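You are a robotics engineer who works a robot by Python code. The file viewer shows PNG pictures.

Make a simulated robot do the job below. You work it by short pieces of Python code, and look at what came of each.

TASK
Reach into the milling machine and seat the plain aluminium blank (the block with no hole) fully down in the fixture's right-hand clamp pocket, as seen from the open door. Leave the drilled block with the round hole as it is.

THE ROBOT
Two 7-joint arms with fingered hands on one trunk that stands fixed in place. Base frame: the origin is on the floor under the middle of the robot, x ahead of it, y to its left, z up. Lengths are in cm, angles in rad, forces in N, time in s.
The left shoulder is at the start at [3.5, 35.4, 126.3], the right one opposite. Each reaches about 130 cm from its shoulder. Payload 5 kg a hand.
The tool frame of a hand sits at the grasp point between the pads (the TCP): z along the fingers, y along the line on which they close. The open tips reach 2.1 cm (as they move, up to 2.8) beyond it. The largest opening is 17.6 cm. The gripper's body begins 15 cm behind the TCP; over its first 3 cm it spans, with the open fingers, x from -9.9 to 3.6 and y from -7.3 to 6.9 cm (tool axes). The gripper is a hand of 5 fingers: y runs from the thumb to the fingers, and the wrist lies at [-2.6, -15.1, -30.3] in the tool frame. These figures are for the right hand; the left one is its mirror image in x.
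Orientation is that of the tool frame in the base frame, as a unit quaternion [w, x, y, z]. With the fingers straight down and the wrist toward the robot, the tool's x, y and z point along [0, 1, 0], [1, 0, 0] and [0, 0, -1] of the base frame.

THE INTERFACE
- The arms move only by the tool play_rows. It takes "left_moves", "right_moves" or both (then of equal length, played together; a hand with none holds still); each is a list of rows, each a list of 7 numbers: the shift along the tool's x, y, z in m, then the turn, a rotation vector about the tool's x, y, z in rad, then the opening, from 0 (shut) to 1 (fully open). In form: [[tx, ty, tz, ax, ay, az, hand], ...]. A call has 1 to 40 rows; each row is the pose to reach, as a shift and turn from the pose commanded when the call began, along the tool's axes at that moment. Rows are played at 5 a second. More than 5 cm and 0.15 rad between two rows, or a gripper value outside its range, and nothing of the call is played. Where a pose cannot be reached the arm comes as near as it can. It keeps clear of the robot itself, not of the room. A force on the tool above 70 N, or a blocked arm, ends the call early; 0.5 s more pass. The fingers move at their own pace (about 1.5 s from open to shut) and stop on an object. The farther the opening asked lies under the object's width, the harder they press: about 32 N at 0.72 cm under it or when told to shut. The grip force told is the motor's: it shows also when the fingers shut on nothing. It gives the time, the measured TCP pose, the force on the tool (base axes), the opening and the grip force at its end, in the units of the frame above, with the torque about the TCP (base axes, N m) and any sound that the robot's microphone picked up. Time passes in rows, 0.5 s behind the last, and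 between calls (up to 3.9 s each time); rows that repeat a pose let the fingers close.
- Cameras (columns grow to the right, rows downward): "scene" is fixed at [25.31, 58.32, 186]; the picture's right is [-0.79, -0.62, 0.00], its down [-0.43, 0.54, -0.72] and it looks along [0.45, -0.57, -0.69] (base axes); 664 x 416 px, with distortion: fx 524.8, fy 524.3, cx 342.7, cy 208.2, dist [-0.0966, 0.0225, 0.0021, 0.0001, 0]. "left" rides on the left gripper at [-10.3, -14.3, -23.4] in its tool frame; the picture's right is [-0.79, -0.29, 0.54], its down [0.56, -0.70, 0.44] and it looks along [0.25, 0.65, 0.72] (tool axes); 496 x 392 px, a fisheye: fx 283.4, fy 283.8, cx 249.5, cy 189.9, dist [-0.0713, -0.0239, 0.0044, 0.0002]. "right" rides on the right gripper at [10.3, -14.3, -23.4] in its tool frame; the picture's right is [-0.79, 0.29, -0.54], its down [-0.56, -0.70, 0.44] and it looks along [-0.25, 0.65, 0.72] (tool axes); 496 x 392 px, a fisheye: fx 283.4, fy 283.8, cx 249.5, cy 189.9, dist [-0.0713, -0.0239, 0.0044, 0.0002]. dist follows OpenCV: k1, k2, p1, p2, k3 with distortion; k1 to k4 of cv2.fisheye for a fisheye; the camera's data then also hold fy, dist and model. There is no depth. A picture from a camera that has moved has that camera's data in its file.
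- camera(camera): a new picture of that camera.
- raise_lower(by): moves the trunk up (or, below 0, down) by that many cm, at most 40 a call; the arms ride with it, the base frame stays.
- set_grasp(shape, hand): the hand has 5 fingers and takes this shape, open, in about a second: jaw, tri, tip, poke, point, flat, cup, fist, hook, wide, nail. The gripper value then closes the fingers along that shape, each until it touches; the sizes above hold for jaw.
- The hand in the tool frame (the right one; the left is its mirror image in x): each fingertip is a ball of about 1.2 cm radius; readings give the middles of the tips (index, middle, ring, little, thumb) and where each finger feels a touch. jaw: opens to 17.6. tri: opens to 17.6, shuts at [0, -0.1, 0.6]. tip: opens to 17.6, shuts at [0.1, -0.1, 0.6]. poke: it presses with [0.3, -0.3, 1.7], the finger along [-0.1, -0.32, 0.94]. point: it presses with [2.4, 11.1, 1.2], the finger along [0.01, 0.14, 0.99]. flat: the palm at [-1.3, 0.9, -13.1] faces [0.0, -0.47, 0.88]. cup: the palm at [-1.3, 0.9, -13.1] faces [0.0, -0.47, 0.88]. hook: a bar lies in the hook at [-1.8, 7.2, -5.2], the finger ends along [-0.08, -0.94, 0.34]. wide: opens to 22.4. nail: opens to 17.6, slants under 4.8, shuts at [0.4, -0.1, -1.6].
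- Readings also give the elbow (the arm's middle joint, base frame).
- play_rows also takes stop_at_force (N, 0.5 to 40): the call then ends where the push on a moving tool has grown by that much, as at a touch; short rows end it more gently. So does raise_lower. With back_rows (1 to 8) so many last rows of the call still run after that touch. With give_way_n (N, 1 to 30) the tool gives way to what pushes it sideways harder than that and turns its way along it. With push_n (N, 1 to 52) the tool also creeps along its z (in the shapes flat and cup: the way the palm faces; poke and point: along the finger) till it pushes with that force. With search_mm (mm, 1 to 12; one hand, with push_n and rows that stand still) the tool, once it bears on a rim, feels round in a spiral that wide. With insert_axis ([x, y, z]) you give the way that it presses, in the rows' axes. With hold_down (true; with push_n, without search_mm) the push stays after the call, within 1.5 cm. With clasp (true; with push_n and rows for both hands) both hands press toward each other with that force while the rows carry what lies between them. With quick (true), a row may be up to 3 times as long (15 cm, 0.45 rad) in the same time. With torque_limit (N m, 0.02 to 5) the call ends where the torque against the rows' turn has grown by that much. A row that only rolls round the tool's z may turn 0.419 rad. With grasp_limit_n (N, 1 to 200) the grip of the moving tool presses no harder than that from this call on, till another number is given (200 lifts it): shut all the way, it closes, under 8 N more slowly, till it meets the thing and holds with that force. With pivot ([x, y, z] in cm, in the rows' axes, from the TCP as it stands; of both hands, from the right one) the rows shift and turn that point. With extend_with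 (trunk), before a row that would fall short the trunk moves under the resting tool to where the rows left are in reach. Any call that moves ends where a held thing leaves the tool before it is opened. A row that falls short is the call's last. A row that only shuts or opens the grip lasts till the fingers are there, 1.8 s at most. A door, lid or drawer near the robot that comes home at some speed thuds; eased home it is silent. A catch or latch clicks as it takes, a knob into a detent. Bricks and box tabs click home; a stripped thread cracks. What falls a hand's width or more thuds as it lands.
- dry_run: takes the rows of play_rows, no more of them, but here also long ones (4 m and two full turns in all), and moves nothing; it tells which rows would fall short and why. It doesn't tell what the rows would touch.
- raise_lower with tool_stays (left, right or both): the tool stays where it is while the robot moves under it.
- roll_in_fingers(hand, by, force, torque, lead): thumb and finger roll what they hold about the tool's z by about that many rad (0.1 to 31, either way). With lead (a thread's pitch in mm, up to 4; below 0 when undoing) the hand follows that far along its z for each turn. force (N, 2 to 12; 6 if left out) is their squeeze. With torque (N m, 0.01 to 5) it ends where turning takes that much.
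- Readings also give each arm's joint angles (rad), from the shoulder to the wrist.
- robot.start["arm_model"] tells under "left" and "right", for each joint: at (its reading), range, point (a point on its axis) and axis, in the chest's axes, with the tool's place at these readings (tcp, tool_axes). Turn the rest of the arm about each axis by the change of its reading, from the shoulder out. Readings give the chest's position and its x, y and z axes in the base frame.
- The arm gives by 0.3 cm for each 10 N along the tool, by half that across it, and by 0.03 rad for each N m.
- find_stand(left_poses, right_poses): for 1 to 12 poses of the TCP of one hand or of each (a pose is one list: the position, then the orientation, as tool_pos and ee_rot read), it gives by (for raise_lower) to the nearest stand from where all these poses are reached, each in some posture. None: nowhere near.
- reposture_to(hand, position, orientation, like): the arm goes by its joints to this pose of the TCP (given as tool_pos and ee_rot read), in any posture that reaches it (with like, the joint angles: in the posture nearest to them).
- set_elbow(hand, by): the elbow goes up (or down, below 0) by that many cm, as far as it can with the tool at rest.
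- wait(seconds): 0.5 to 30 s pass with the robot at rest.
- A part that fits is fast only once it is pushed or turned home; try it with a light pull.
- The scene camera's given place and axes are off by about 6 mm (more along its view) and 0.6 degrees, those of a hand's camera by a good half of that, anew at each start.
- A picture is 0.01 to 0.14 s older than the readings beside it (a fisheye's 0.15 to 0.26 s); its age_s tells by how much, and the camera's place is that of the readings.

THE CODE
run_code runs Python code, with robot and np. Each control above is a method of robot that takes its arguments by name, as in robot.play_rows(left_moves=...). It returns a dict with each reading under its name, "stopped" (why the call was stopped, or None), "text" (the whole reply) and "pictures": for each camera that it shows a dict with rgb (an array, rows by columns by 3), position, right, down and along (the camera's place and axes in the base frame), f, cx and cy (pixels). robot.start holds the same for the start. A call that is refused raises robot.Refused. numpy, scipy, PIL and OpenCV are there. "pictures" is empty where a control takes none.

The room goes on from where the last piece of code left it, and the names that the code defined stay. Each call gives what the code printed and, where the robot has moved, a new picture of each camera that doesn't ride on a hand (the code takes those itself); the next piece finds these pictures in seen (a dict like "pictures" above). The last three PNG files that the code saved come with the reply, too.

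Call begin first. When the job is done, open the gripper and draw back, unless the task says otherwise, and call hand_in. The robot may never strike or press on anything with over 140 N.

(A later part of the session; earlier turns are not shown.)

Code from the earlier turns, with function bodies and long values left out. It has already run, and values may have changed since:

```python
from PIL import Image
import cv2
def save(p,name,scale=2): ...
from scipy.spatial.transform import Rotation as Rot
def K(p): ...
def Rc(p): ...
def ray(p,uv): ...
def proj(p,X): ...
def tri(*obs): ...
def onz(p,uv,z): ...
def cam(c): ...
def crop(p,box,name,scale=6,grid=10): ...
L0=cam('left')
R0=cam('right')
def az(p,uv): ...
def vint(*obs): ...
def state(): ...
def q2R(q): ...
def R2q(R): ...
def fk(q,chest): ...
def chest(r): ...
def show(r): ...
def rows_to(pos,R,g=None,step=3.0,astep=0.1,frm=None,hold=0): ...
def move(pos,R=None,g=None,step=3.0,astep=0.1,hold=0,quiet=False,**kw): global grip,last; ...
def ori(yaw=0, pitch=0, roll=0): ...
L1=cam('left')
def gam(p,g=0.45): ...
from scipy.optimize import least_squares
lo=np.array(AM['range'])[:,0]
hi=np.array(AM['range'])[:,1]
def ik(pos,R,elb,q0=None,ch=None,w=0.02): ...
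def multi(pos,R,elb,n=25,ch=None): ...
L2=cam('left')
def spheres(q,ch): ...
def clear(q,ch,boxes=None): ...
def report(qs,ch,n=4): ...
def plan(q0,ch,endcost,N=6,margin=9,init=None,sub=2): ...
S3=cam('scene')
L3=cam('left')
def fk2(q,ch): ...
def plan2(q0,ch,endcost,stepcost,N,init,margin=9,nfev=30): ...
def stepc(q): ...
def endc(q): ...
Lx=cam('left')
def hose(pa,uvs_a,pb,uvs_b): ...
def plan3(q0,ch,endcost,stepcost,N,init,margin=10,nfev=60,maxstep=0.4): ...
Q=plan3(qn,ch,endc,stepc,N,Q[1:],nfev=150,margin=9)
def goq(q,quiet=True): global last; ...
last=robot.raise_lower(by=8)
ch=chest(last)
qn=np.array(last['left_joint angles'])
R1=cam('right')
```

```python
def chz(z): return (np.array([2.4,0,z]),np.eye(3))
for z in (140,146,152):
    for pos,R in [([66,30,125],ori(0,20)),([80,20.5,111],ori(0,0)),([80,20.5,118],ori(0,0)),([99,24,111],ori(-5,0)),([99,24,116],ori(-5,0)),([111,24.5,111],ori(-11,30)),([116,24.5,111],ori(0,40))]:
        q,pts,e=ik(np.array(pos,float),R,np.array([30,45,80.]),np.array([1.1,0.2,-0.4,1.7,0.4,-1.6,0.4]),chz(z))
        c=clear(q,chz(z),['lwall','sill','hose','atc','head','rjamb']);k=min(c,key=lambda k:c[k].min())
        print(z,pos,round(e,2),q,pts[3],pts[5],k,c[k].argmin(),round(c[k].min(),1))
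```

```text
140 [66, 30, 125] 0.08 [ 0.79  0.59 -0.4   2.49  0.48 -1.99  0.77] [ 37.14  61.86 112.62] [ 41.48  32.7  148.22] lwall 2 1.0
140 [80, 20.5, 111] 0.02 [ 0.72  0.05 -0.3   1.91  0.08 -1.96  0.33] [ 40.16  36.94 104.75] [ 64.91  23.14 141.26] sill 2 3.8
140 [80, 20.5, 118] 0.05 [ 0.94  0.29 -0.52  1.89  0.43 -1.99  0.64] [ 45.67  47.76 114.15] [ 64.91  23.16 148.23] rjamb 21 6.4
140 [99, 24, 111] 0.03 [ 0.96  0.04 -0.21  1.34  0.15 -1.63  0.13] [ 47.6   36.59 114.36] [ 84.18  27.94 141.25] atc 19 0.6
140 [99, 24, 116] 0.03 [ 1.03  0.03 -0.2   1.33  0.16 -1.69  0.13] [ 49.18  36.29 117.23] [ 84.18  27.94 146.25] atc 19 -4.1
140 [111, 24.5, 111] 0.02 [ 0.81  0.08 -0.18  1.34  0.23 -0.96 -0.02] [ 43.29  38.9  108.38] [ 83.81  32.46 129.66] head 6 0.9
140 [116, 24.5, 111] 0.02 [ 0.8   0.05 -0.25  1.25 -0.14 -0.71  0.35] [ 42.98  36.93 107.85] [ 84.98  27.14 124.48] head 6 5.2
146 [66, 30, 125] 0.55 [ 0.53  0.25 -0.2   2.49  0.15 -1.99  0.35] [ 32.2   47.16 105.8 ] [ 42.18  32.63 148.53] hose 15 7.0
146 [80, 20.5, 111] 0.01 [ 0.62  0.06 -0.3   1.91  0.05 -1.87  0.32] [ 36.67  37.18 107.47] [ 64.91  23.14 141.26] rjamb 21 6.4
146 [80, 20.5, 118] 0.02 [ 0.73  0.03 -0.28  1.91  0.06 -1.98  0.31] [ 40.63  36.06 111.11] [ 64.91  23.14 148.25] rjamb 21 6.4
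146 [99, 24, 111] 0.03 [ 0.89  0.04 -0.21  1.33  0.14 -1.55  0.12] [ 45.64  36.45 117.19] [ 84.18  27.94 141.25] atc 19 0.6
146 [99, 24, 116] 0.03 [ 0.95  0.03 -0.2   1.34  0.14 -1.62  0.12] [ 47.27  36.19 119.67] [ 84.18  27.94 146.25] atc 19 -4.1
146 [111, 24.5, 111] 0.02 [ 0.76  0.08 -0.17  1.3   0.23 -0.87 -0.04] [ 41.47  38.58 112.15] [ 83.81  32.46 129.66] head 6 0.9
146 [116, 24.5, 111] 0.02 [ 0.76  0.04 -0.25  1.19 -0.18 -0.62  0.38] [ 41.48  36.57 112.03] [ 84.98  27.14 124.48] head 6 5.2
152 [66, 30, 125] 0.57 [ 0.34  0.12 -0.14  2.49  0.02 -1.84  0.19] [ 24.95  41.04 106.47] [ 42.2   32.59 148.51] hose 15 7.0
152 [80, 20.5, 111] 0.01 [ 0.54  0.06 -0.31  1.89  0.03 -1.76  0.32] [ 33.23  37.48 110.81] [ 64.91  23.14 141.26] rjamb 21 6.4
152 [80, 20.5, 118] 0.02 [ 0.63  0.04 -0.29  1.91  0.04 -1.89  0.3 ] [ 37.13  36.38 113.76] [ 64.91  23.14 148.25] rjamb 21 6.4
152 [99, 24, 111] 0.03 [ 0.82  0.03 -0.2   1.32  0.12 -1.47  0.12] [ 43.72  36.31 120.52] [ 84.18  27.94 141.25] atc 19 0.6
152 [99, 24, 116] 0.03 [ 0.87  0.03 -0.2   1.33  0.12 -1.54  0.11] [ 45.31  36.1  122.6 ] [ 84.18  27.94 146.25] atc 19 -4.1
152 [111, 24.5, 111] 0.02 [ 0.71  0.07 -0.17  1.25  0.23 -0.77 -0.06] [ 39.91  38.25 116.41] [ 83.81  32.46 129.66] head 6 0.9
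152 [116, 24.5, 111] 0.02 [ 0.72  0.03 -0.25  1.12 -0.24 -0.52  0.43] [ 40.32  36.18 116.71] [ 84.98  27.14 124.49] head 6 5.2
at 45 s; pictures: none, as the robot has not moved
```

```python
def plan4(q0,ch,endcost,stepcost,N,init,boxes,margin=10,nfev=60,maxstep=0.4):
    def unpack(x): return np.vstack([q0,x.reshape(N,7)])
    def per(q):
        c=clear(q,ch,boxes)
        r=[np.maximum(0,(margin if k!='body' else 2)-v)*0.5 for k,v in c.items()]
        return np.concatenate(r+[stepcost(q)])
    m=len(per(q0));me=len(endcost(q0))
    def f(x):
        Q=unpack(x);d=np.diff(Q,axis=0)
        return np.concatenate([(d*5+40*np.sign(d)*np.maximum(0,np.abs(d)-maxstep)).ravel()]+[per(q) for q in Q[1:]]+[endcost(Q[-1])])
    from scipy.sparse import lil_matrix
    Sp=lil_matrix((7*N+m*N+me,7*N))
    for i in range(N):
        Sp[7*i:7*i+7,7*i:7*i+7]=1
        if i: Sp[7*i:7*i+7,7*i-7:7*i]=1
        Sp[7*N+m*i:7*N+m*i+m,7*i:7*i+7]=1
    Sp[7*N+m*N:,7*N-7:]=1
    L=np.tile(lo+.15,N);H=np.tile(hi-.15,N)
    s=least_squares(f,np.clip(init.ravel(),L+1e-3,H-1e-3),bounds=(L,H),max_nfev=nfev,jac_sparsity=Sp)
    print('cost',s.cost)
    return unpack(s.x)
qe,pts,e=ik(np.array([74,28,130.]),ori(-5,40),np.array([25,50,80.]),np.array([0.6,0.3,-0.3,2.3,0.3,-1.6,0.4]),ch);print(qe,pts[3],pts[5],e)
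N=6
init=np.array([qn+(qe-qn)*k/N for k in range(1,N+1)])
Q=plan4(qn,ch,lambda q:20*(q-qe),lambda q:np.r_[5*max(0,-1.7-q[5])],N,init,['lwall','rjamb','hose','sill','fix','body'],margin=8,nfev=60);print(Q);report(Q,ch,1)
```

```text
[ 0.74  0.21 -0.16  2.45  0.15 -1.75  0.26] [39.05 45.08 98.98] [ 43.34  33.33 143.47] 0.0187276364857179
cost 41.25721412890827
[[ 1.45  1.14 -0.56  2.35  2.04 -1.91  0.78]
 [ 1.25  1.2  -0.52  2.36  1.75 -1.77  0.71]
 [ 0.85  0.91 -0.57  2.36  1.5  -1.73  0.63]
 [ 0.95  0.51 -0.42  2.3   1.1  -1.72  0.56]
 [ 0.96  0.41 -0.36  2.35  0.8  -1.72  0.46]
 [ 0.96  0.37 -0.27  2.36  0.49 -1.72  0.36]
 [ 0.86  0.25 -0.17  2.36  0.18 -1.75  0.27]]
0 0.0 elb [ 28.  80. 134.] wr [ 37.  45. 162.] tcp [ 38.  38. 129.] z [-0.34  0.08 -0.94] lwall 3 3.9
1 0.0 elb [ 24.  81. 130.] wr [ 40.  47. 157.] tcp [ 46.  39. 124.] z [-0.2   0.02 -0.98] lwall 4 3.5
2 0.0 elb [ 30.  74. 114.] wr [ 48.  38. 138.] tcp [ 45.  27. 106.] z [-0.4   0.   -0.92] lwall 3 1.2
3 0.0 elb [ 42.  59. 110.] wr [ 49.  32. 147.] tcp [ 61.  13. 121.] z [ 0.07 -0.24 -0.97] lwall 2 3.3
4 0.0 elb [ 44.  54. 109.] wr [ 46.  31. 149.] tcp [ 68.  14. 129.] z [ 0.38 -0.24 -0.89] lwall 2 7.7
5 0.0 elb [ 44.  52. 109.] wr [ 45.  33. 151.] tcp [ 74.  22. 136.] z [ 0.62 -0.13 -0.78] sill 2 7.6
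5 1.0 elb [ 43.  47. 104.] wr [ 46.  34. 148.] tcp [ 77.  29. 135.] z [ 0.66 -0.02 -0.75] sill 2 2.6
at 45 s; pictures: none, as the robot has not moved
```

```python
def chk():
    ch=chest(last);q=np.array(last['left_joint angles']);c=clear(q,ch)
    print('   clear',{k:(round(float(v.min()),1),int(v.argmin())) for k,v in c.items() if v.min()<12},'wrist',fk2(q,ch)[0][5])
move([50,33,128],ori(-28,-3));chk()
move([61,29,127],ori(-25,10));chk()
```

```text
t 46.3 stop None pos [49.84, 33.13, 128.09] rot [-0.026, 0.857, 0.515, -0.017] F [-0.1, -0.6, -0.3] T [0.09, -0.07, -0.02] gap 17.56 grip 0.0
   elbow [27.27, 79.24, 134.6] q [1.48, 1.11, -0.714, 2.37, 1.658, -1.698, 0.744] chest [2.64, 0.09, 134.68] right [39.55, -26.26, 133.6]
   > left joints allow a turn about the tool's z of: [3.491, -2.618]
   clear {'lwall': (2.2, 3), 'hose': (10.1, 15)} wrist [ 39.52  41.71 159.25]
t 48.1 stop None pos [61.16, 28.73, 127.39] rot [0.081, 0.84, 0.534, 0.05] F [-0.3, 0.3, 0.4] T [0.01, 0.04, 0.04] gap 17.56 grip 0.1
   elbow [28.92, 77.99, 131.63] q [1.37, 1.066, -0.763, 2.351, 1.314, -1.48, 0.757] chest [2.59, -0.01, 134.94] right [39.5, -26.23, 133.63]
   > left joints allow a turn about the tool's z of: [3.665, -2.618]
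   clear {'lwall': (0.0, 3), 'hose': (9.8, 15)} wrist [ 43.81  39.96 154.23]
at 48 s; pictures: scene
```

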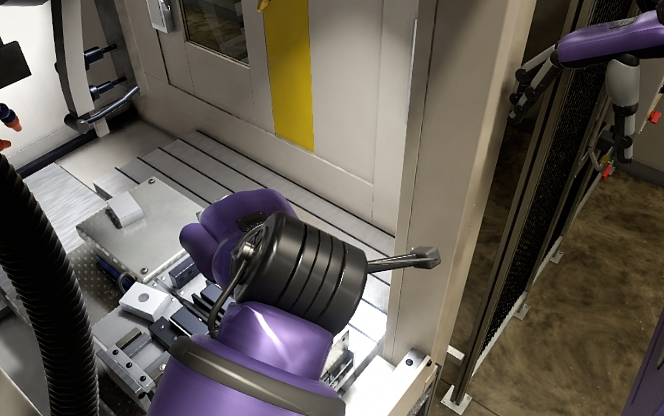

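```python
last=robot.raise_lower(by=8,tool_stays='left');show(last);chk()
```

```text
t 50.0 stop None pos [61.26, 28.74, 127.26] rot [0.081, 0.841, 0.533, 0.05] F [0.6, -0.4, 0.8] T [-0.05, -0.01, -0.01] gap 17.56 grip 0.0
   elbow [25.66, 79.14, 136.36] q [1.218, 1.124, -0.824, 2.412, 1.178, -1.356, 0.771] chest [2.25, -0.01, 142.58] right [39.48, -26.2, 141.58]
   clear {'lwall': (2.3, 3), 'hose': (10.0, 15)} wrist [ 43.85  39.87 154.  ]
at 50 s; pictures: scene
```

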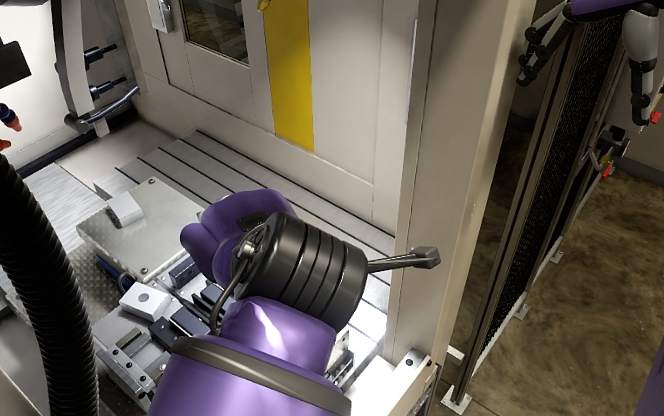

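```python
last=robot.raise_lower(by=10,tool_stays='left');show(last);chk()
last=robot.set_elbow(hand='left',by=-15);show(last);chk()
```

```text
t 52.2 stop None pos [61.26, 28.71, 127.22] rot [0.081, 0.841, 0.533, 0.05] F [-0.3, 0.8, -0.4] T [-0.02, 0.01, 0.01] gap 17.56 grip 0.0
   elbow [22.41, 80.14, 142.87] q [1.026, 1.169, -0.904, 2.447, 0.963, -1.21, 0.799] chest [2.31, 0.03, 152.76] right [39.63, -26.29, 151.48]
   clear {'lwall': (4.5, 3), 'hose': (9.9, 15)} wrist [ 44.14  39.9  154.15]
t 54.2 stop None pos [61.24, 28.72, 127.31] rot [0.082, 0.84, 0.534, 0.049] F [-0.2, 0.5, 0.0] T [0.02, 0.05, 0.03] gap 17.56 grip 0.1
   elbow [23.57, 73.3, 128.27] q [0.616, 0.888, -0.387, 2.447, 0.911, -1.506, 0.576] chest [2.27, 0.06, 152.84] right [39.6, -26.3, 151.51]
   clear {'lwall': (4.7, 3), 'hose': (9.8, 15)} wrist [ 44.1   39.98 154.09]
at 54 s; pictures: scene
```

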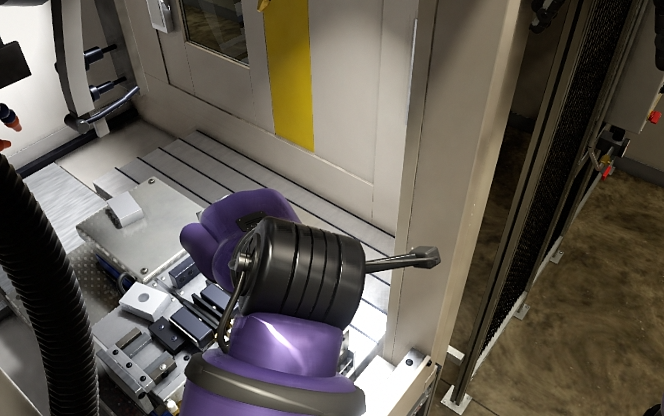

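```python
move([67,28,127],ori(-10,22));chk()
last=robot.set_elbow(hand='left',by=-19);show(last);chk()
```

```text
t 56.0 stop None pos [66.91, 28.33, 126.89] rot [0.143, 0.752, 0.631, 0.125] F [-1.7, 0.2, -0.8] T [-0.01, -0.01, -0.01] gap 17.56 grip 0.1
   elbow [24.41, 69.27, 123.64] q [0.564, 0.782, -0.485, 2.48, 0.442, -1.532, 0.77] chest [2.27, 0.09, 152.83] right [39.61, -26.26, 151.52]
   > left joints allow a turn about the tool's z of: [4.363, -0.524]
   clear {'lwall': (6.5, 2), 'fix': (12.0, 11), 'hose': (8.8, 15)} wrist [ 42.79  35.1  149.45]
t 58.6 stop None pos [66.83, 28.18, 126.91] rot [0.145, 0.753, 0.63, 0.124] F [-0.4, 0.7, 0.5] T [0.06, 0.01, 0.12] gap 17.56 grip 0.2
   elbow [22.56, 39.6, 107.14] q [0.353, 0.089, -0.047, 2.48, 0.192, -1.773, 0.04] chest [2.28, -0.11, 152.9] right [39.56, -26.31, 151.59]
   > left hand out of reach, approached as far as the arm can: row 1
   clear {'fix': (11.9, 11), 'hose': (9.0, 15), 'body': (7.4, 0)} wrist [ 42.78  35.06 149.33]
at 59 s; pictures: scene
```

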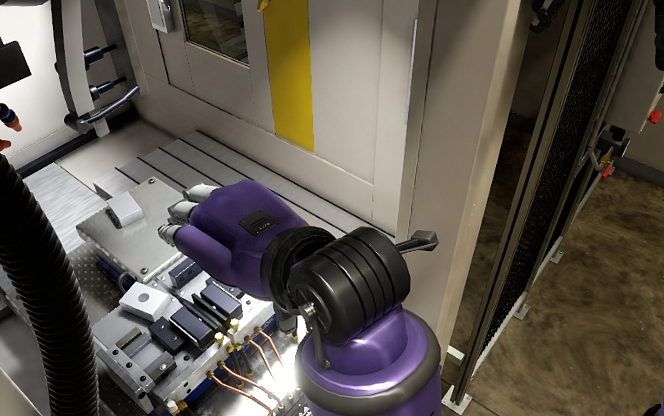

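```python
V=[]
V.append(cam('left'))
move([79,29,119],ori(0,5),hold=1);chk()
V.append(cam('left'));save(V[-1],'a.png',2)
c=proj(V[-1],[79.7,20.4,108.5])[0].astype(int);print(c)
crop(V[-1],(c[0]-65,c[1]-65,c[0]+65,c[1]+65),'b.png',8)
```

```text
t 61.0 stop None pos [79.04, 28.93, 119.24] rot [0.029, 0.704, 0.709, 0.031] F [0.2, 0.5, 0.2] T [0.0, -0.01, -0.02] gap 17.56 grip 0.1
   elbow [32.24, 46.69, 114.51] q [0.597, 0.244, -0.265, 2.018, 0.192, -1.801, 0.353] chest [2.32, -0.02, 152.91] right [39.61, -26.32, 151.57]
   > left joints allow a turn about the tool's z of: [3.665, -1.222]
   clear {'fix': (4.0, 11), 'hose': (8.2, 6), 'atc': (9.1, 13), 'head': (4.9, 13), 'body': (10.9, 0)} wrist [ 61.8   31.52 148.1 ]
[352 238]
at 61 s; pictures: scene, a.png, b.png
```

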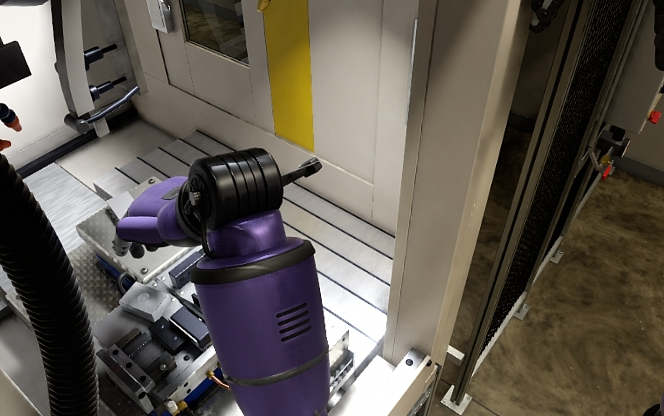

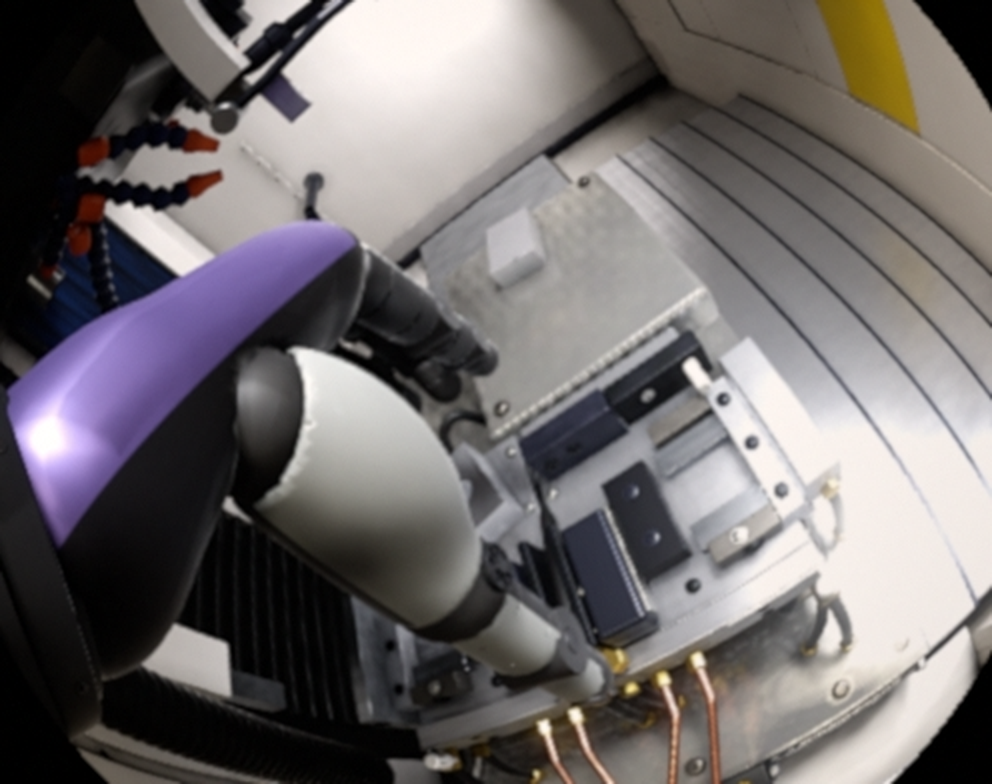

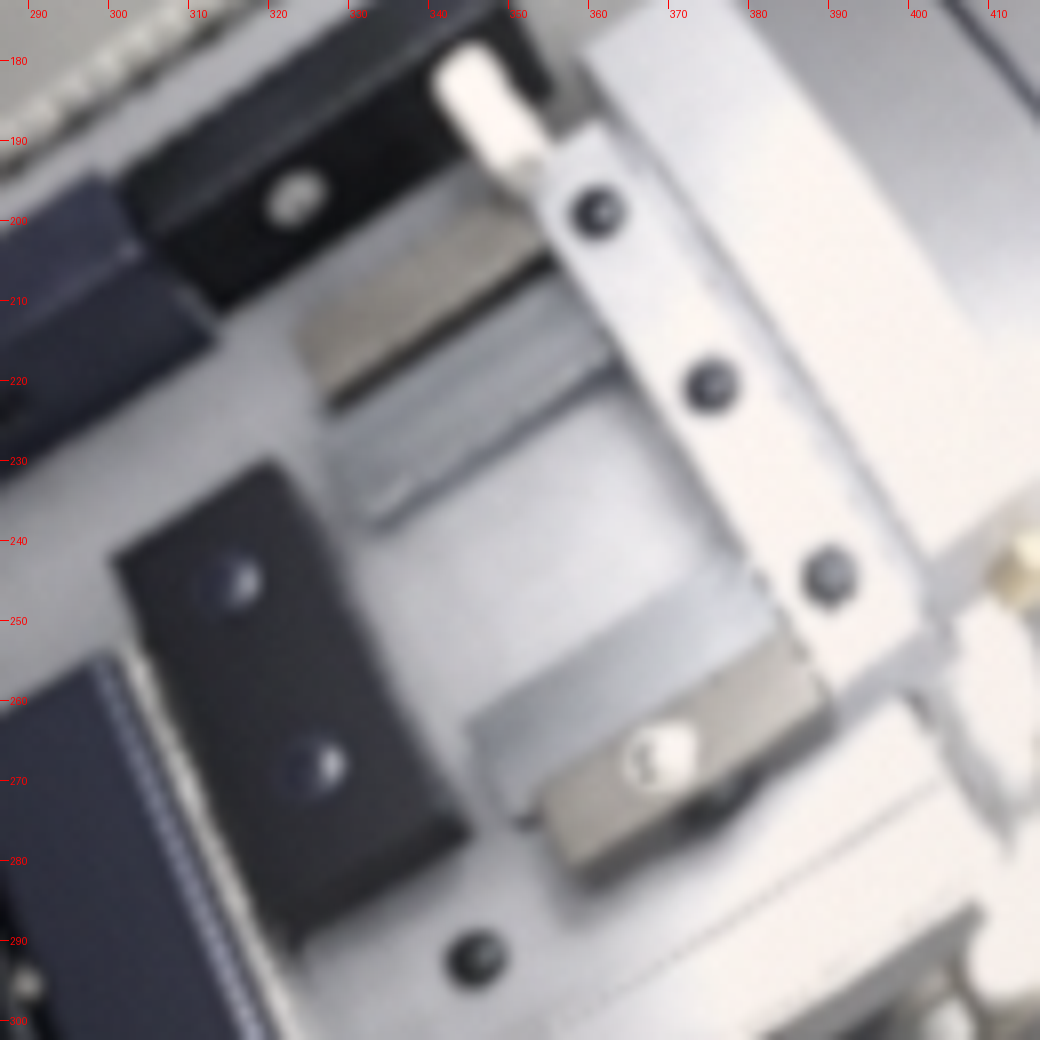

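```python
def view(pos,R,name=None,X=[79.7,20.4,108.5],h=65):
    move(pos,R,hold=2);chk()
    V.append(cam('left'))
    c=proj(V[-1],X)[0].astype(int);print(len(V)-1,c,V[-1]['position'])
    if name: crop(V[-1],(c[0]-h,c[1]-h,c[0]+h,c[1]+h),name,8)
for pos,R in [([79,21,119],ori(5,8,-10)),([80,28,118],ori(0,35))]:
    q,pts,e=ik(np.array(pos,float),R,np.array(last['left_elbow']));c=clear(q,chest(last));print(q,e,{k:(round(float(v.min()),1),int(v.argmin())) for k,v in c.items() if v.min()<12}, pos+R@[-10.3,-14.3,-23.4])
```

```text
[ 0.57  0.26 -0.38  2.06  0.22 -1.7   0.63] 0.00011427930641477629 {'rjamb': (6.7, 21), 'rwall': (10.1, 21), 'fix': (3.2, 11), 'atc': (9.6, 12), 'head': (7.4, 13), 'body': (11.2, 0)} [ 61.98  13.41 141.6 ]
[ 0.27  0.41 -0.38  2.22 -0.13 -1.17  0.59] 0.010043828086658126 {'rjamb': (10.2, 21), 'fix': (-2.2, 11), 'hose': (9.0, 15), 'atc': (11.1, 12), 'head': (7.7, 13)} [ 54.86  17.7  128.97]
at 61 s; pictures: none, as the robot has not moved
```

```python
view([79,21,119],ori(5,8,-10),'a.png')
view([80,28,125],ori(0,38),'b.png')
save(V[-1],'c.png',2)
```

```text
t 62.6 stop None pos [79.01, 21.29, 118.94] rot [0.11, 0.677, 0.728, -0.008] F [0.4, 0.3, -0.5] T [-0.04, -0.02, 0.01] gap 17.56 grip 0.1
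   elbow [30.92, 45.41, 113.04] q [0.56, 0.222, -0.342, 2.054, 0.187, -1.705, 0.583] chest [2.28, -0.01, 152.9] right [39.57, -26.31, 151.58]
   > left_mean force: [-0.29, -0.52, 0.06]
   > left joints allow a turn about the tool's z of: [3.84, -1.047]
   clear {'rjamb': (6.9, 21), 'rwall': (10.2, 21), 'fix': (3.1, 11), 'atc': (9.4, 12), 'head': (7.2, 13), 'body': (10.3, 0)} wrist [ 59.66  27.28 145.89]
2 [290 278] [ 61.94  13.56 141.68]
t 64.4 stop None pos [79.88, 27.82, 124.95] rot [0.231, 0.667, 0.668, 0.233] F [0.6, -0.2, 0.3] T [0.02, 0.03, -0.02] gap 17.56 grip 0.1
   elbow [20.69, 53.42, 110.14] q [0.34, 0.398, -0.375, 2.269, -0.117, -1.234, 0.569] chest [2.33, -0.05, 152.92] right [39.61, -26.3, 151.55]
   > left_mean force: [-0.47, 0.61, 0.64]
   > left joints allow a turn about the tool's z of: [5.061, -1.396]
   clear {'rjamb': (9.9, 21), 'fix': (4.2, 11), 'hose': (9.2, 15), 'atc': (7.2, 8), 'head': (3.0, 9)} wrist [ 49.79  30.36 139.3 ]
3 [380 310] [ 54.26  17.59 134.63]
at 64 s; pictures: scene, a.png, b.png, c.png
```

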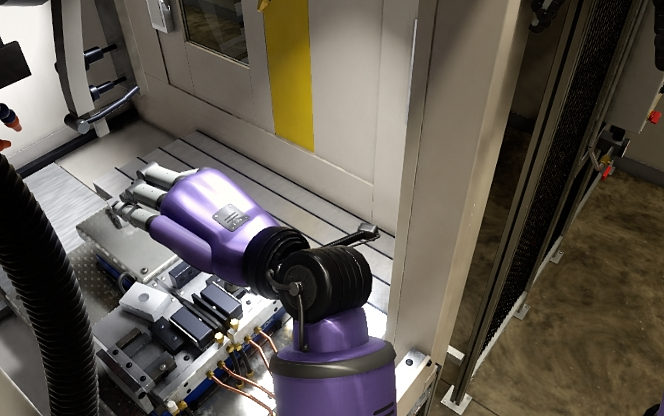

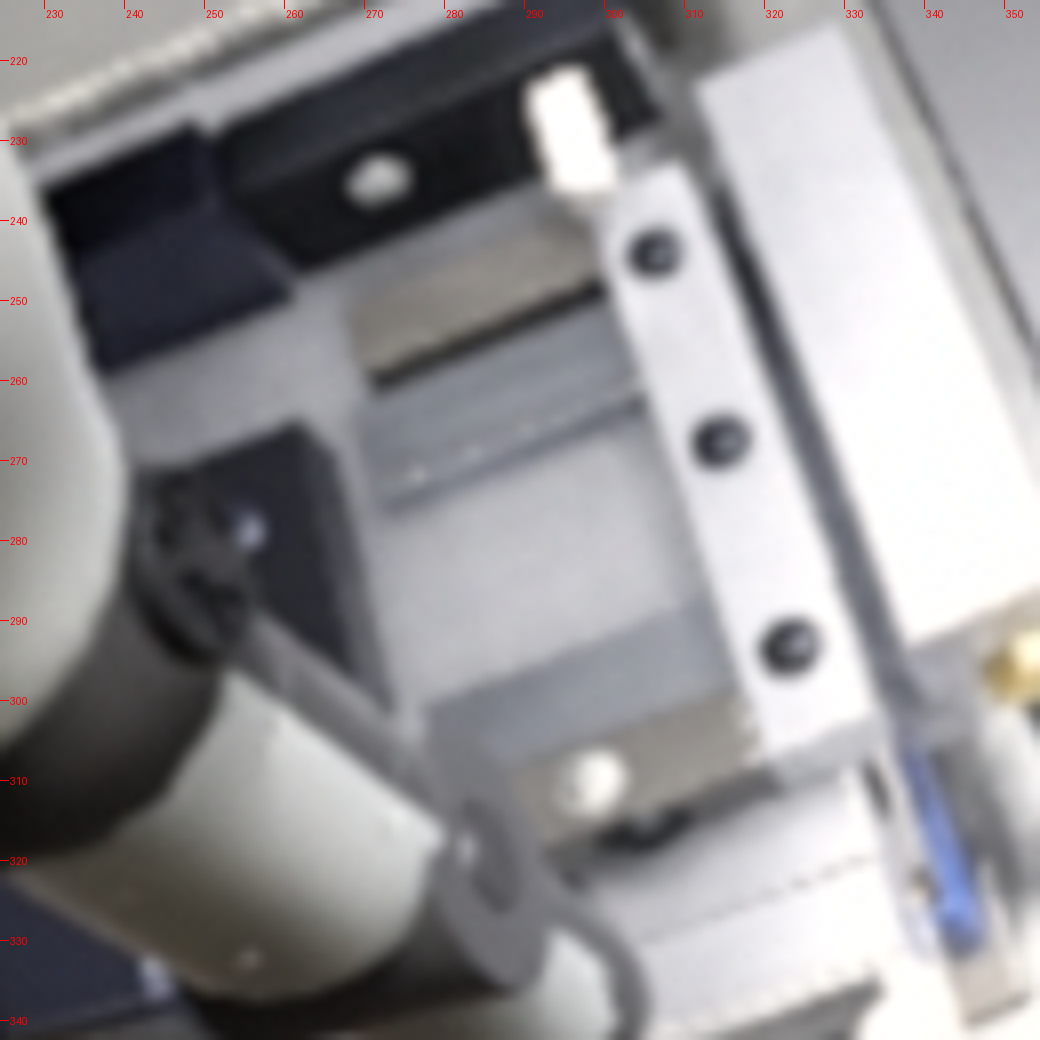

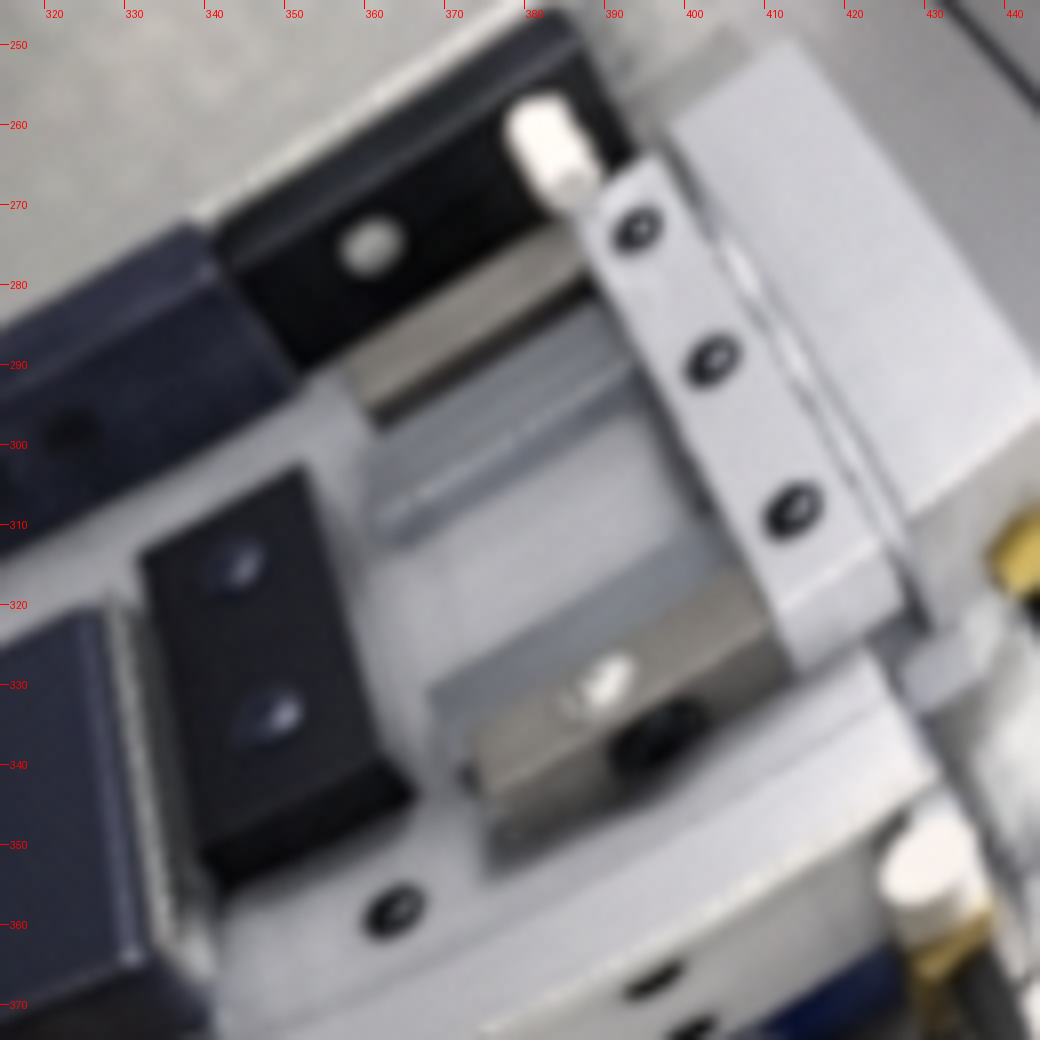

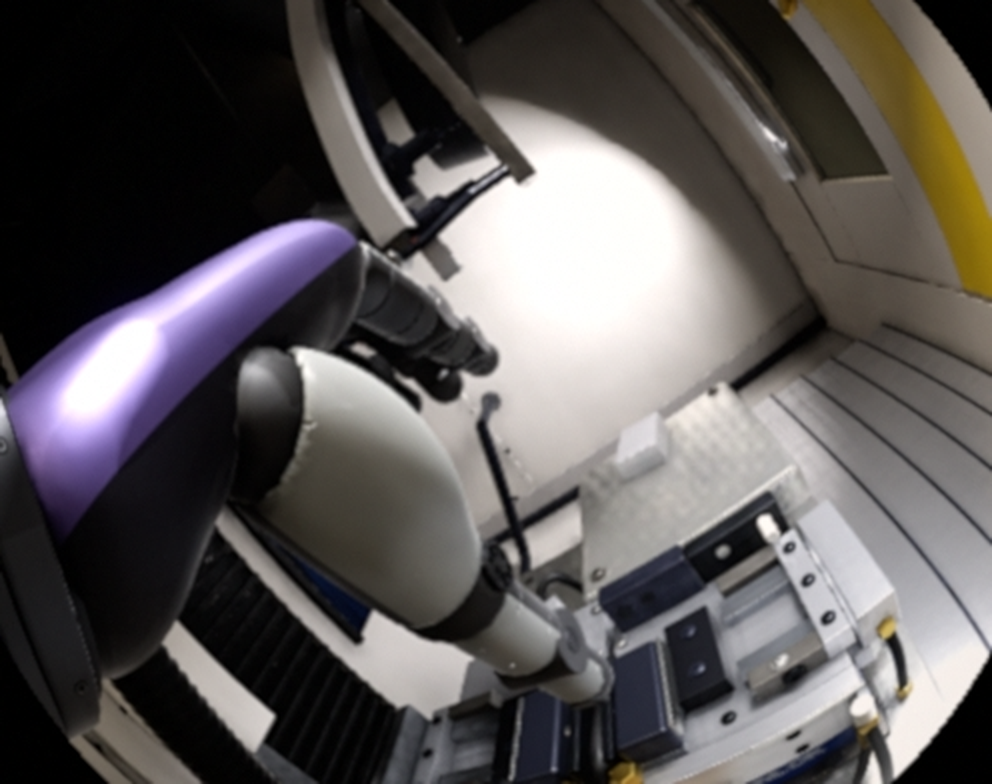

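```python
from scipy import ndimage as ndi
def blob(p,uv,rad,dark=True,it=4):
    g=p['rgb'].astype(float).mean(2);uv=np.array(uv,float)
    for k in range(it):
        t=np.linspace(-1.6*rad,1.6*rad,33);U,W=np.meshgrid(uv[0]+t,uv[1]+t);rr=np.hypot(U-uv[0],W-uv[1])
        I=ndi.map_coordinates(g,[W,U],order=1)
        bg=np.median(I[(rr>1.2*rad)&(rr<1.6*rad)])
        w=(bg-I) if dark else (I-bg)
        w=np.clip(w/np.max(w[rr<rad])-0.3,0,0.25)*(rr<1.3*rad)
        uv=np.array([(w*U).sum(),(w*W).sum()])/w.sum()
    return uv
PTS={'f1':[83.47,16.68,109.33],'f2':[79.7,16.64,109.2],'f3':[76.0,16.58,109.03],'base':[74.22,24.18,107.57],'cn':[94.31,32.01,108.9],'cf':[114.81,14.75,109.1]}
views={'S':S3,'L0':L0,'L1':L1,'L2':L2,'L3':L3,'V0':V[0],'V1':V[1],'V2':V[2],'V3':V[3]}
tiles=[];OBS=[]
for vn,p in views.items():
    row=[]
    for k,X in PTS.items():
        uv=proj(p,X)[0];d=np.linalg.norm(np.array(X)-p['position']);rad=max(2.2,0.55*p['f']/d)
        t=np.zeros((120,120,3),np.uint8)
        if 8<uv[0]<p['rgb'].shape[1]-8 and 8<uv[1]<p['rgb'].shape[0]-8:
            u2=blob(p,uv,rad)
            if np.all(np.isfinite(u2)):
                M=np.array([[6,0,59.5-6*u2[0]],[0,6,59.5-6*u2[1]]]);t=cv2.warpAffine(p['rgb'],M,(120,120),flags=cv2.INTER_CUBIC)
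                cv2.drawMarker(t,(60,60),(255,0,0),cv2.MARKER_CROSS,8);OBS.append((vn,k,u2))
        cv2.putText(t,vn+k,(2,12),0,0.45,(0,200,0));row.append(t)
    tiles.append(np.vstack(row))
Image.fromarray(np.hstack(tiles)).save('a.png')
```

```text
at 64 s; pictures: a.png
```

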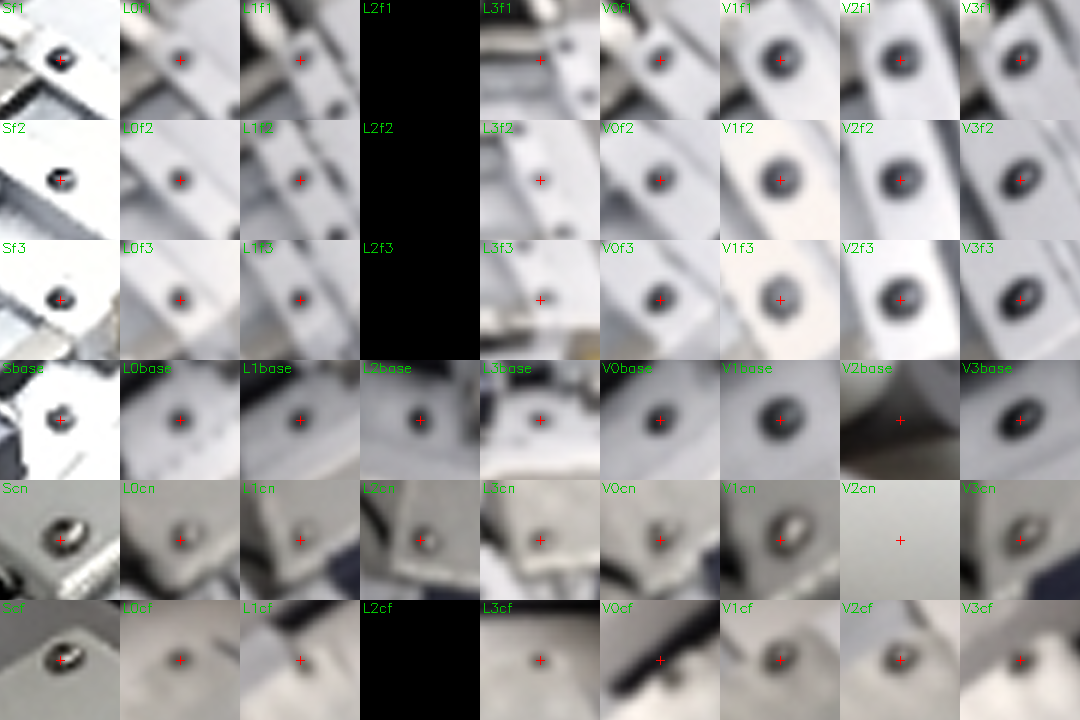

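```python
bad={('L3','f1'),('L3','f3'),('V2','base'),('V2','cn'),('V0','cf'),('L1','cf'),('V3','cf')}
OB=[(v,k,u) for v,k,u in OBS if (v,k) not in bad]
def corr(p,c):
    q=dict(p);R=Rc(p);R2=R@Rot.from_rotvec(c[3:]).as_matrix()
    q['position']=p['position']+R@c[:3];q['right'],q['down'],q['along']=R2.T;return q
def BA(OB,PTS,views):
    ks=list(PTS);vs=[v for v in views if v[0]!='S']
    def un(x): return x[:6],x[6:12],x[12:12+3*len(ks)].reshape(-1,3),x[12+3*len(ks):].reshape(-1,6)
    def f(x,raw=False):
        cl,cs,X,dv=un(x)
        cams={v:(corr(views[v],cs) if v[0]=='S' else corr(views[v],cl+dv[vs.index(v)])) for v in views}
        r=[(proj(cams[v],X[ks.index(k)])[0]-u)/(0.3 if k not in('cn','cf') else 0.7) for v,k,u in OB]
        if raw: return r,cams
        return np.concatenate(r+[cl[:3]/0.25,cl[3:]/0.004,cs[:3]/0.5,cs[3:]/0.008,(dv[:,:3]/0.04).ravel(),(dv[:,3:]/0.0015).ravel()])
    x0=np.r_[np.zeros(12),np.array([PTS[k] for k in ks],float).ravel(),np.zeros(6*len(vs))]
    s=least_squares(f,x0,loss='soft_l1',f_scale=2)
    cl,cs,X,dv=un(s.x);r,cams=f(s.x,True)
    sd=np.sqrt(np.diag(np.linalg.inv(s.jac.T@s.jac)))
    print('cl',cl[:3],np.degrees(cl[3:]),'cs',cs[:3],np.degrees(cs[3:]),'rms',np.sqrt(np.mean(np.square(r))))
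    for i,k in enumerate(ks): print(k,X[i],sd[12+3*i:15+3*i])
    return cl,cs,dict(zip(ks,X)),cams
CL,CS,XP,cams=BA(OB,PTS,views)
```

```text
cl [-0.08  0.08  0.33] [0.22 0.07 0.08] cs [ 0.3   0.04 -0.74] [ 0.4  -0.03  0.04] rms 0.39597386929680384
f1 [ 82.96  16.86 110.29] [0.16 0.13 0.18]
f2 [ 79.13  16.85 110.29] [0.15 0.13 0.17]
f3 [ 75.31  16.85 110.3 ] [0.13 0.12 0.16]
base [ 73.74  24.27 108.62] [0.13 0.13 0.16]
cn [ 94.57  32.15 109.31] [0.27 0.16 0.24]
cf [115.98  14.42 108.99] [0.6  0.2  0.39]
at 64 s; pictures: none, as the robot has not moved
```

```python
c1,c2,c3,cS=cams['V1'],cams['V2'],cams['V3'],cams['S']
def px(X,Y,x0,y0,s=8): return (X/s+x0-.5,Y/s+y0-.5)
p1=lambda X,Y:(c1,px(X,Y,287,173));p2=lambda X,Y:(c2,px(X,Y,225,213));p3=lambda X,Y:(c3,px(X,Y,315,245));pS=lambda X,Y:(cS,px(X,Y,160,230))
print('far stop top near-left',tri(p1(326,403),p2(368,378),p3(372,413),pS(482,293)))
print('far stop bot near-left',tri(p1(333,420),p2(373,395),p3(380,435),pS(490,316)))
print('far stop top far-left',tri(p1(292,325),p2(348,305),p3(342,372),pS(452,262)))
print('mov jaw top far-right',tri(p1(272,457),p2(302,420),p3(303,463),pS(470,325)))
print('mov jaw top far-left',tri(p1(108,558),p3(137,555),pS(363,400)))
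print('mov jaw top near-right',tri(p1(445,812),p3(385,755),pS(680,472)))
print('near stop top far-left',tri(p1(532,797),p3(468,738),pS(728,452)))
print('near stop top near-left',tri(p1(575,872),p3(490,797),pS(760,483)))
print('fixed jaw top near-left',tri(p1(835,695),p2(765,755),p3(780,612),pS(895,358)))
print('near rail top far-left',tri(p1(465,722),p2(425,712),p3(427,692),pS(657,440)))
print('far rail top near-left',tri(p1(368,520),p2(385,503),p3(383,522)))
print('black bar screw',tri(p1(297,198),p2(379,180),p3(371,245),pS(431,181)))
print('black bar top near-left',tri(p1(150,225),p2(245,195),p3(228,265),pS(340,207)))
print('pin top',tri(p1(465,75),p2(557,88),p3(540,118),pS(580,120)))
def ortho(p,z,xr,yr,res=0.02):
    xs=np.arange(xr[1],xr[0],-res);ys=np.arange(yr[1],yr[0],-res)
    X,Y=np.meshgrid(xs,ys,indexing='ij');uv=proj(p,np.stack([X.ravel(),Y.ravel(),np.full(X.size,z)],1)).reshape(*X.shape,2).astype(np.float32)
    im=cv2.remap(p['rgb'],uv[...,0],uv[...,1],cv2.INTER_CUBIC)
    for x in range(int(np.ceil(xr[0])),int(xr[1])+1):
        r=int(round((xr[1]-x)/res));cv2.line(im,(0,r),(10,r),(255,0,0));cv2.putText(im,str(x),(12,r+4),0,0.4,(255,0,0))
        for y in range(int(np.ceil(yr[0])),int(yr[1])+1):
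            c=int(round((yr[1]-y)/res));cv2.circle(im,(c,r),1,(255,0,0),-1)
    for y in range(int(np.ceil(yr[0])),int(yr[1])+1):
        c=int(round((yr[1]-y)/res));cv2.putText(im,str(y),(c-8,20),0,0.4,(255,0,0))
    return im
Image.fromarray(np.hstack([ortho(c,110.2,(72,89),(14.5,27)) for c in (c1,c3)])).save('a.png')
Image.fromarray(np.hstack([ortho(c,110.2,(72,89),(14.5,27)) for c in (c2,cS)])).save('b.png')
```

```text
far stop top near-left (array([ 83.21,  22.21, 109.88]), [0.08, 0.04, 0.07, 0.07])
far stop bot near-left (array([ 83.09,  22.3 , 109.39]), [0.07, 0.03, 0.08, 0.09])
far stop top far-left (array([ 84.49,  22.18, 110.16]), [0.16, 0.07, 0.22, 0.12])
mov jaw top far-right (array([ 82.42,  23.36, 110.46]), [0.08, 0.07, 0.08, 0.08])
mov jaw top far-left (array([ 82.46,  26.52, 110.52]), [0.07, 0.13, 0.11])
mov jaw top near-right (array([ 75.32,  23.37, 110.54]), [0.14, 0.07, 0.09])
near stop top far-left (array([ 74.91,  22.19, 110.38]), [0.06, 0.06, 0.04])
near stop top near-left (array([ 73.73,  22.19, 110.16]), [0.1, 0.01, 0.1])
fixed jaw top near-left (array([ 73.8 ,  17.65, 110.25]), [0.1, 0.02, 0.04, 0.1])
near rail top far-left (array([ 76.85,  22.67, 109.7 ]), [0.07, 0.03, 0.1, 0.06])
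far rail top near-left (array([ 81.05,  22.61, 109.41]), [0.05, 0.08, 0.03])
black bar screw (array([ 86.38,  20.94, 110.71]), [0.04, 0.05, 0.06, 0.06])
black bar top near-left (array([ 86.81,  23.25, 111.59]), [0.17, 0.2, 0.14, 0.1])
pin top (array([ 85.48,  17.36, 111.52]), [0.36, 0.46, 0.13, 0.94])
at 64 s; pictures: a.png, b.png
```

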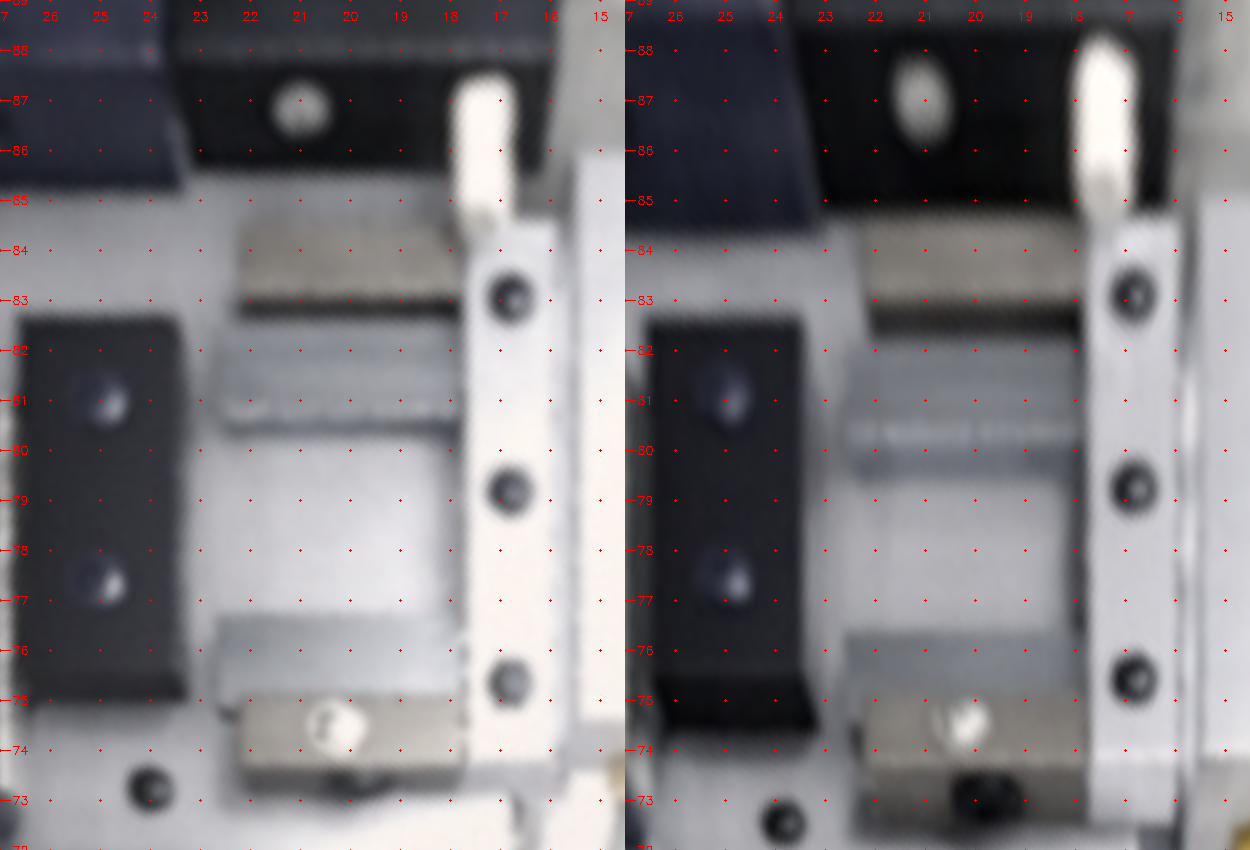

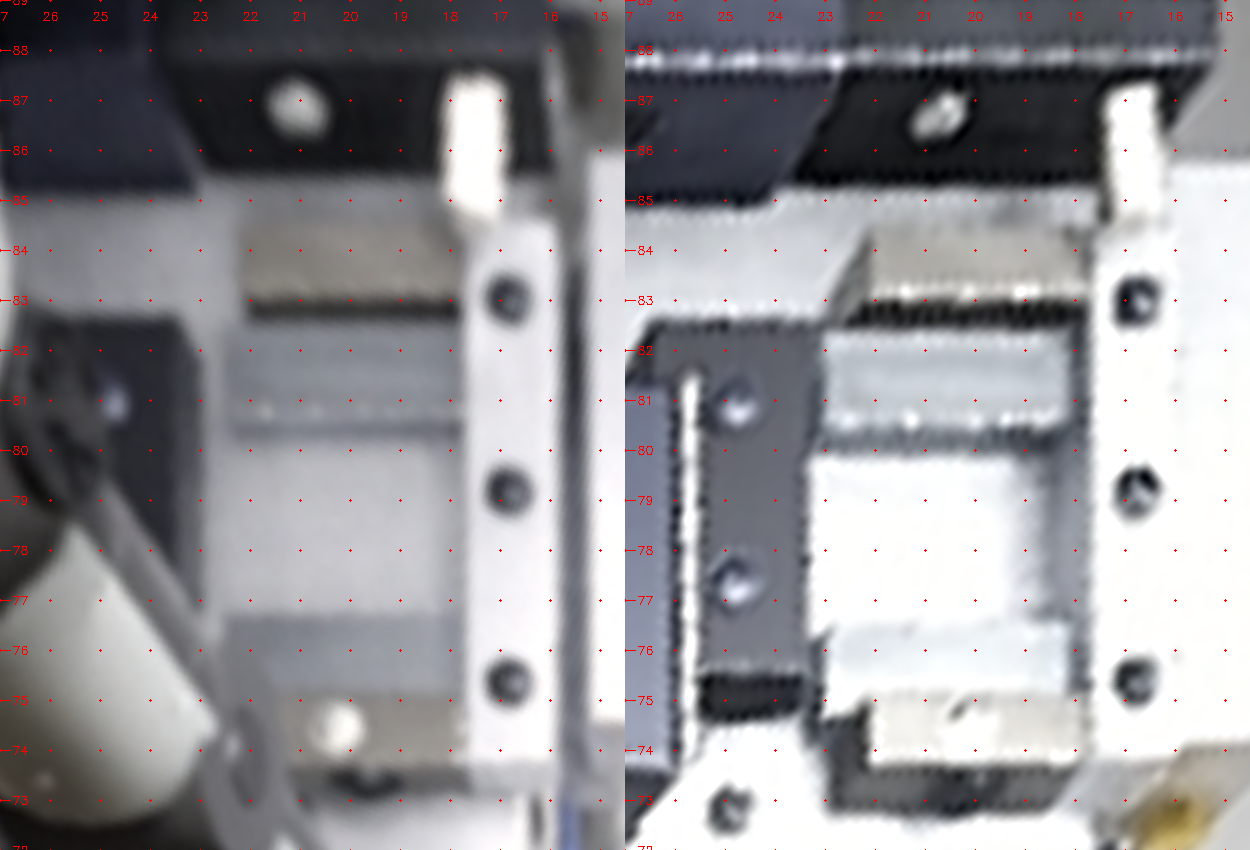

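```python
def multi_crop(ps,X,h,name,s=12):
    from PIL import ImageDraw
    ims=[];org=[]
    for p in ps:
        c=proj(p,X)[0].round().astype(int);crop(p,(c[0]-h,c[1]-h,c[0]+h,c[1]+h),'/tmp/t.png',s);ims.append(np.array(Image.open('/tmp/t.png')));org.append((c[0]-h,c[1]-h))
    while len(ims)%2: ims.append(ims[0]*0)
    Image.fromarray(np.vstack([np.hstack(ims[i:i+2]) for i in range(0,len(ims),2)])).save(name);return org
print(multi_crop([c1,c2,c3,cS],[111.5,24.3,110.8],25,'a.png'))
```

```text
[(np.int64(231), np.int64(97)), (np.int64(206), np.int64(123)), (np.int64(295), np.int64(195)), (np.int64(98), np.int64(181))]
at 64 s; pictures: t.png, a.png
```

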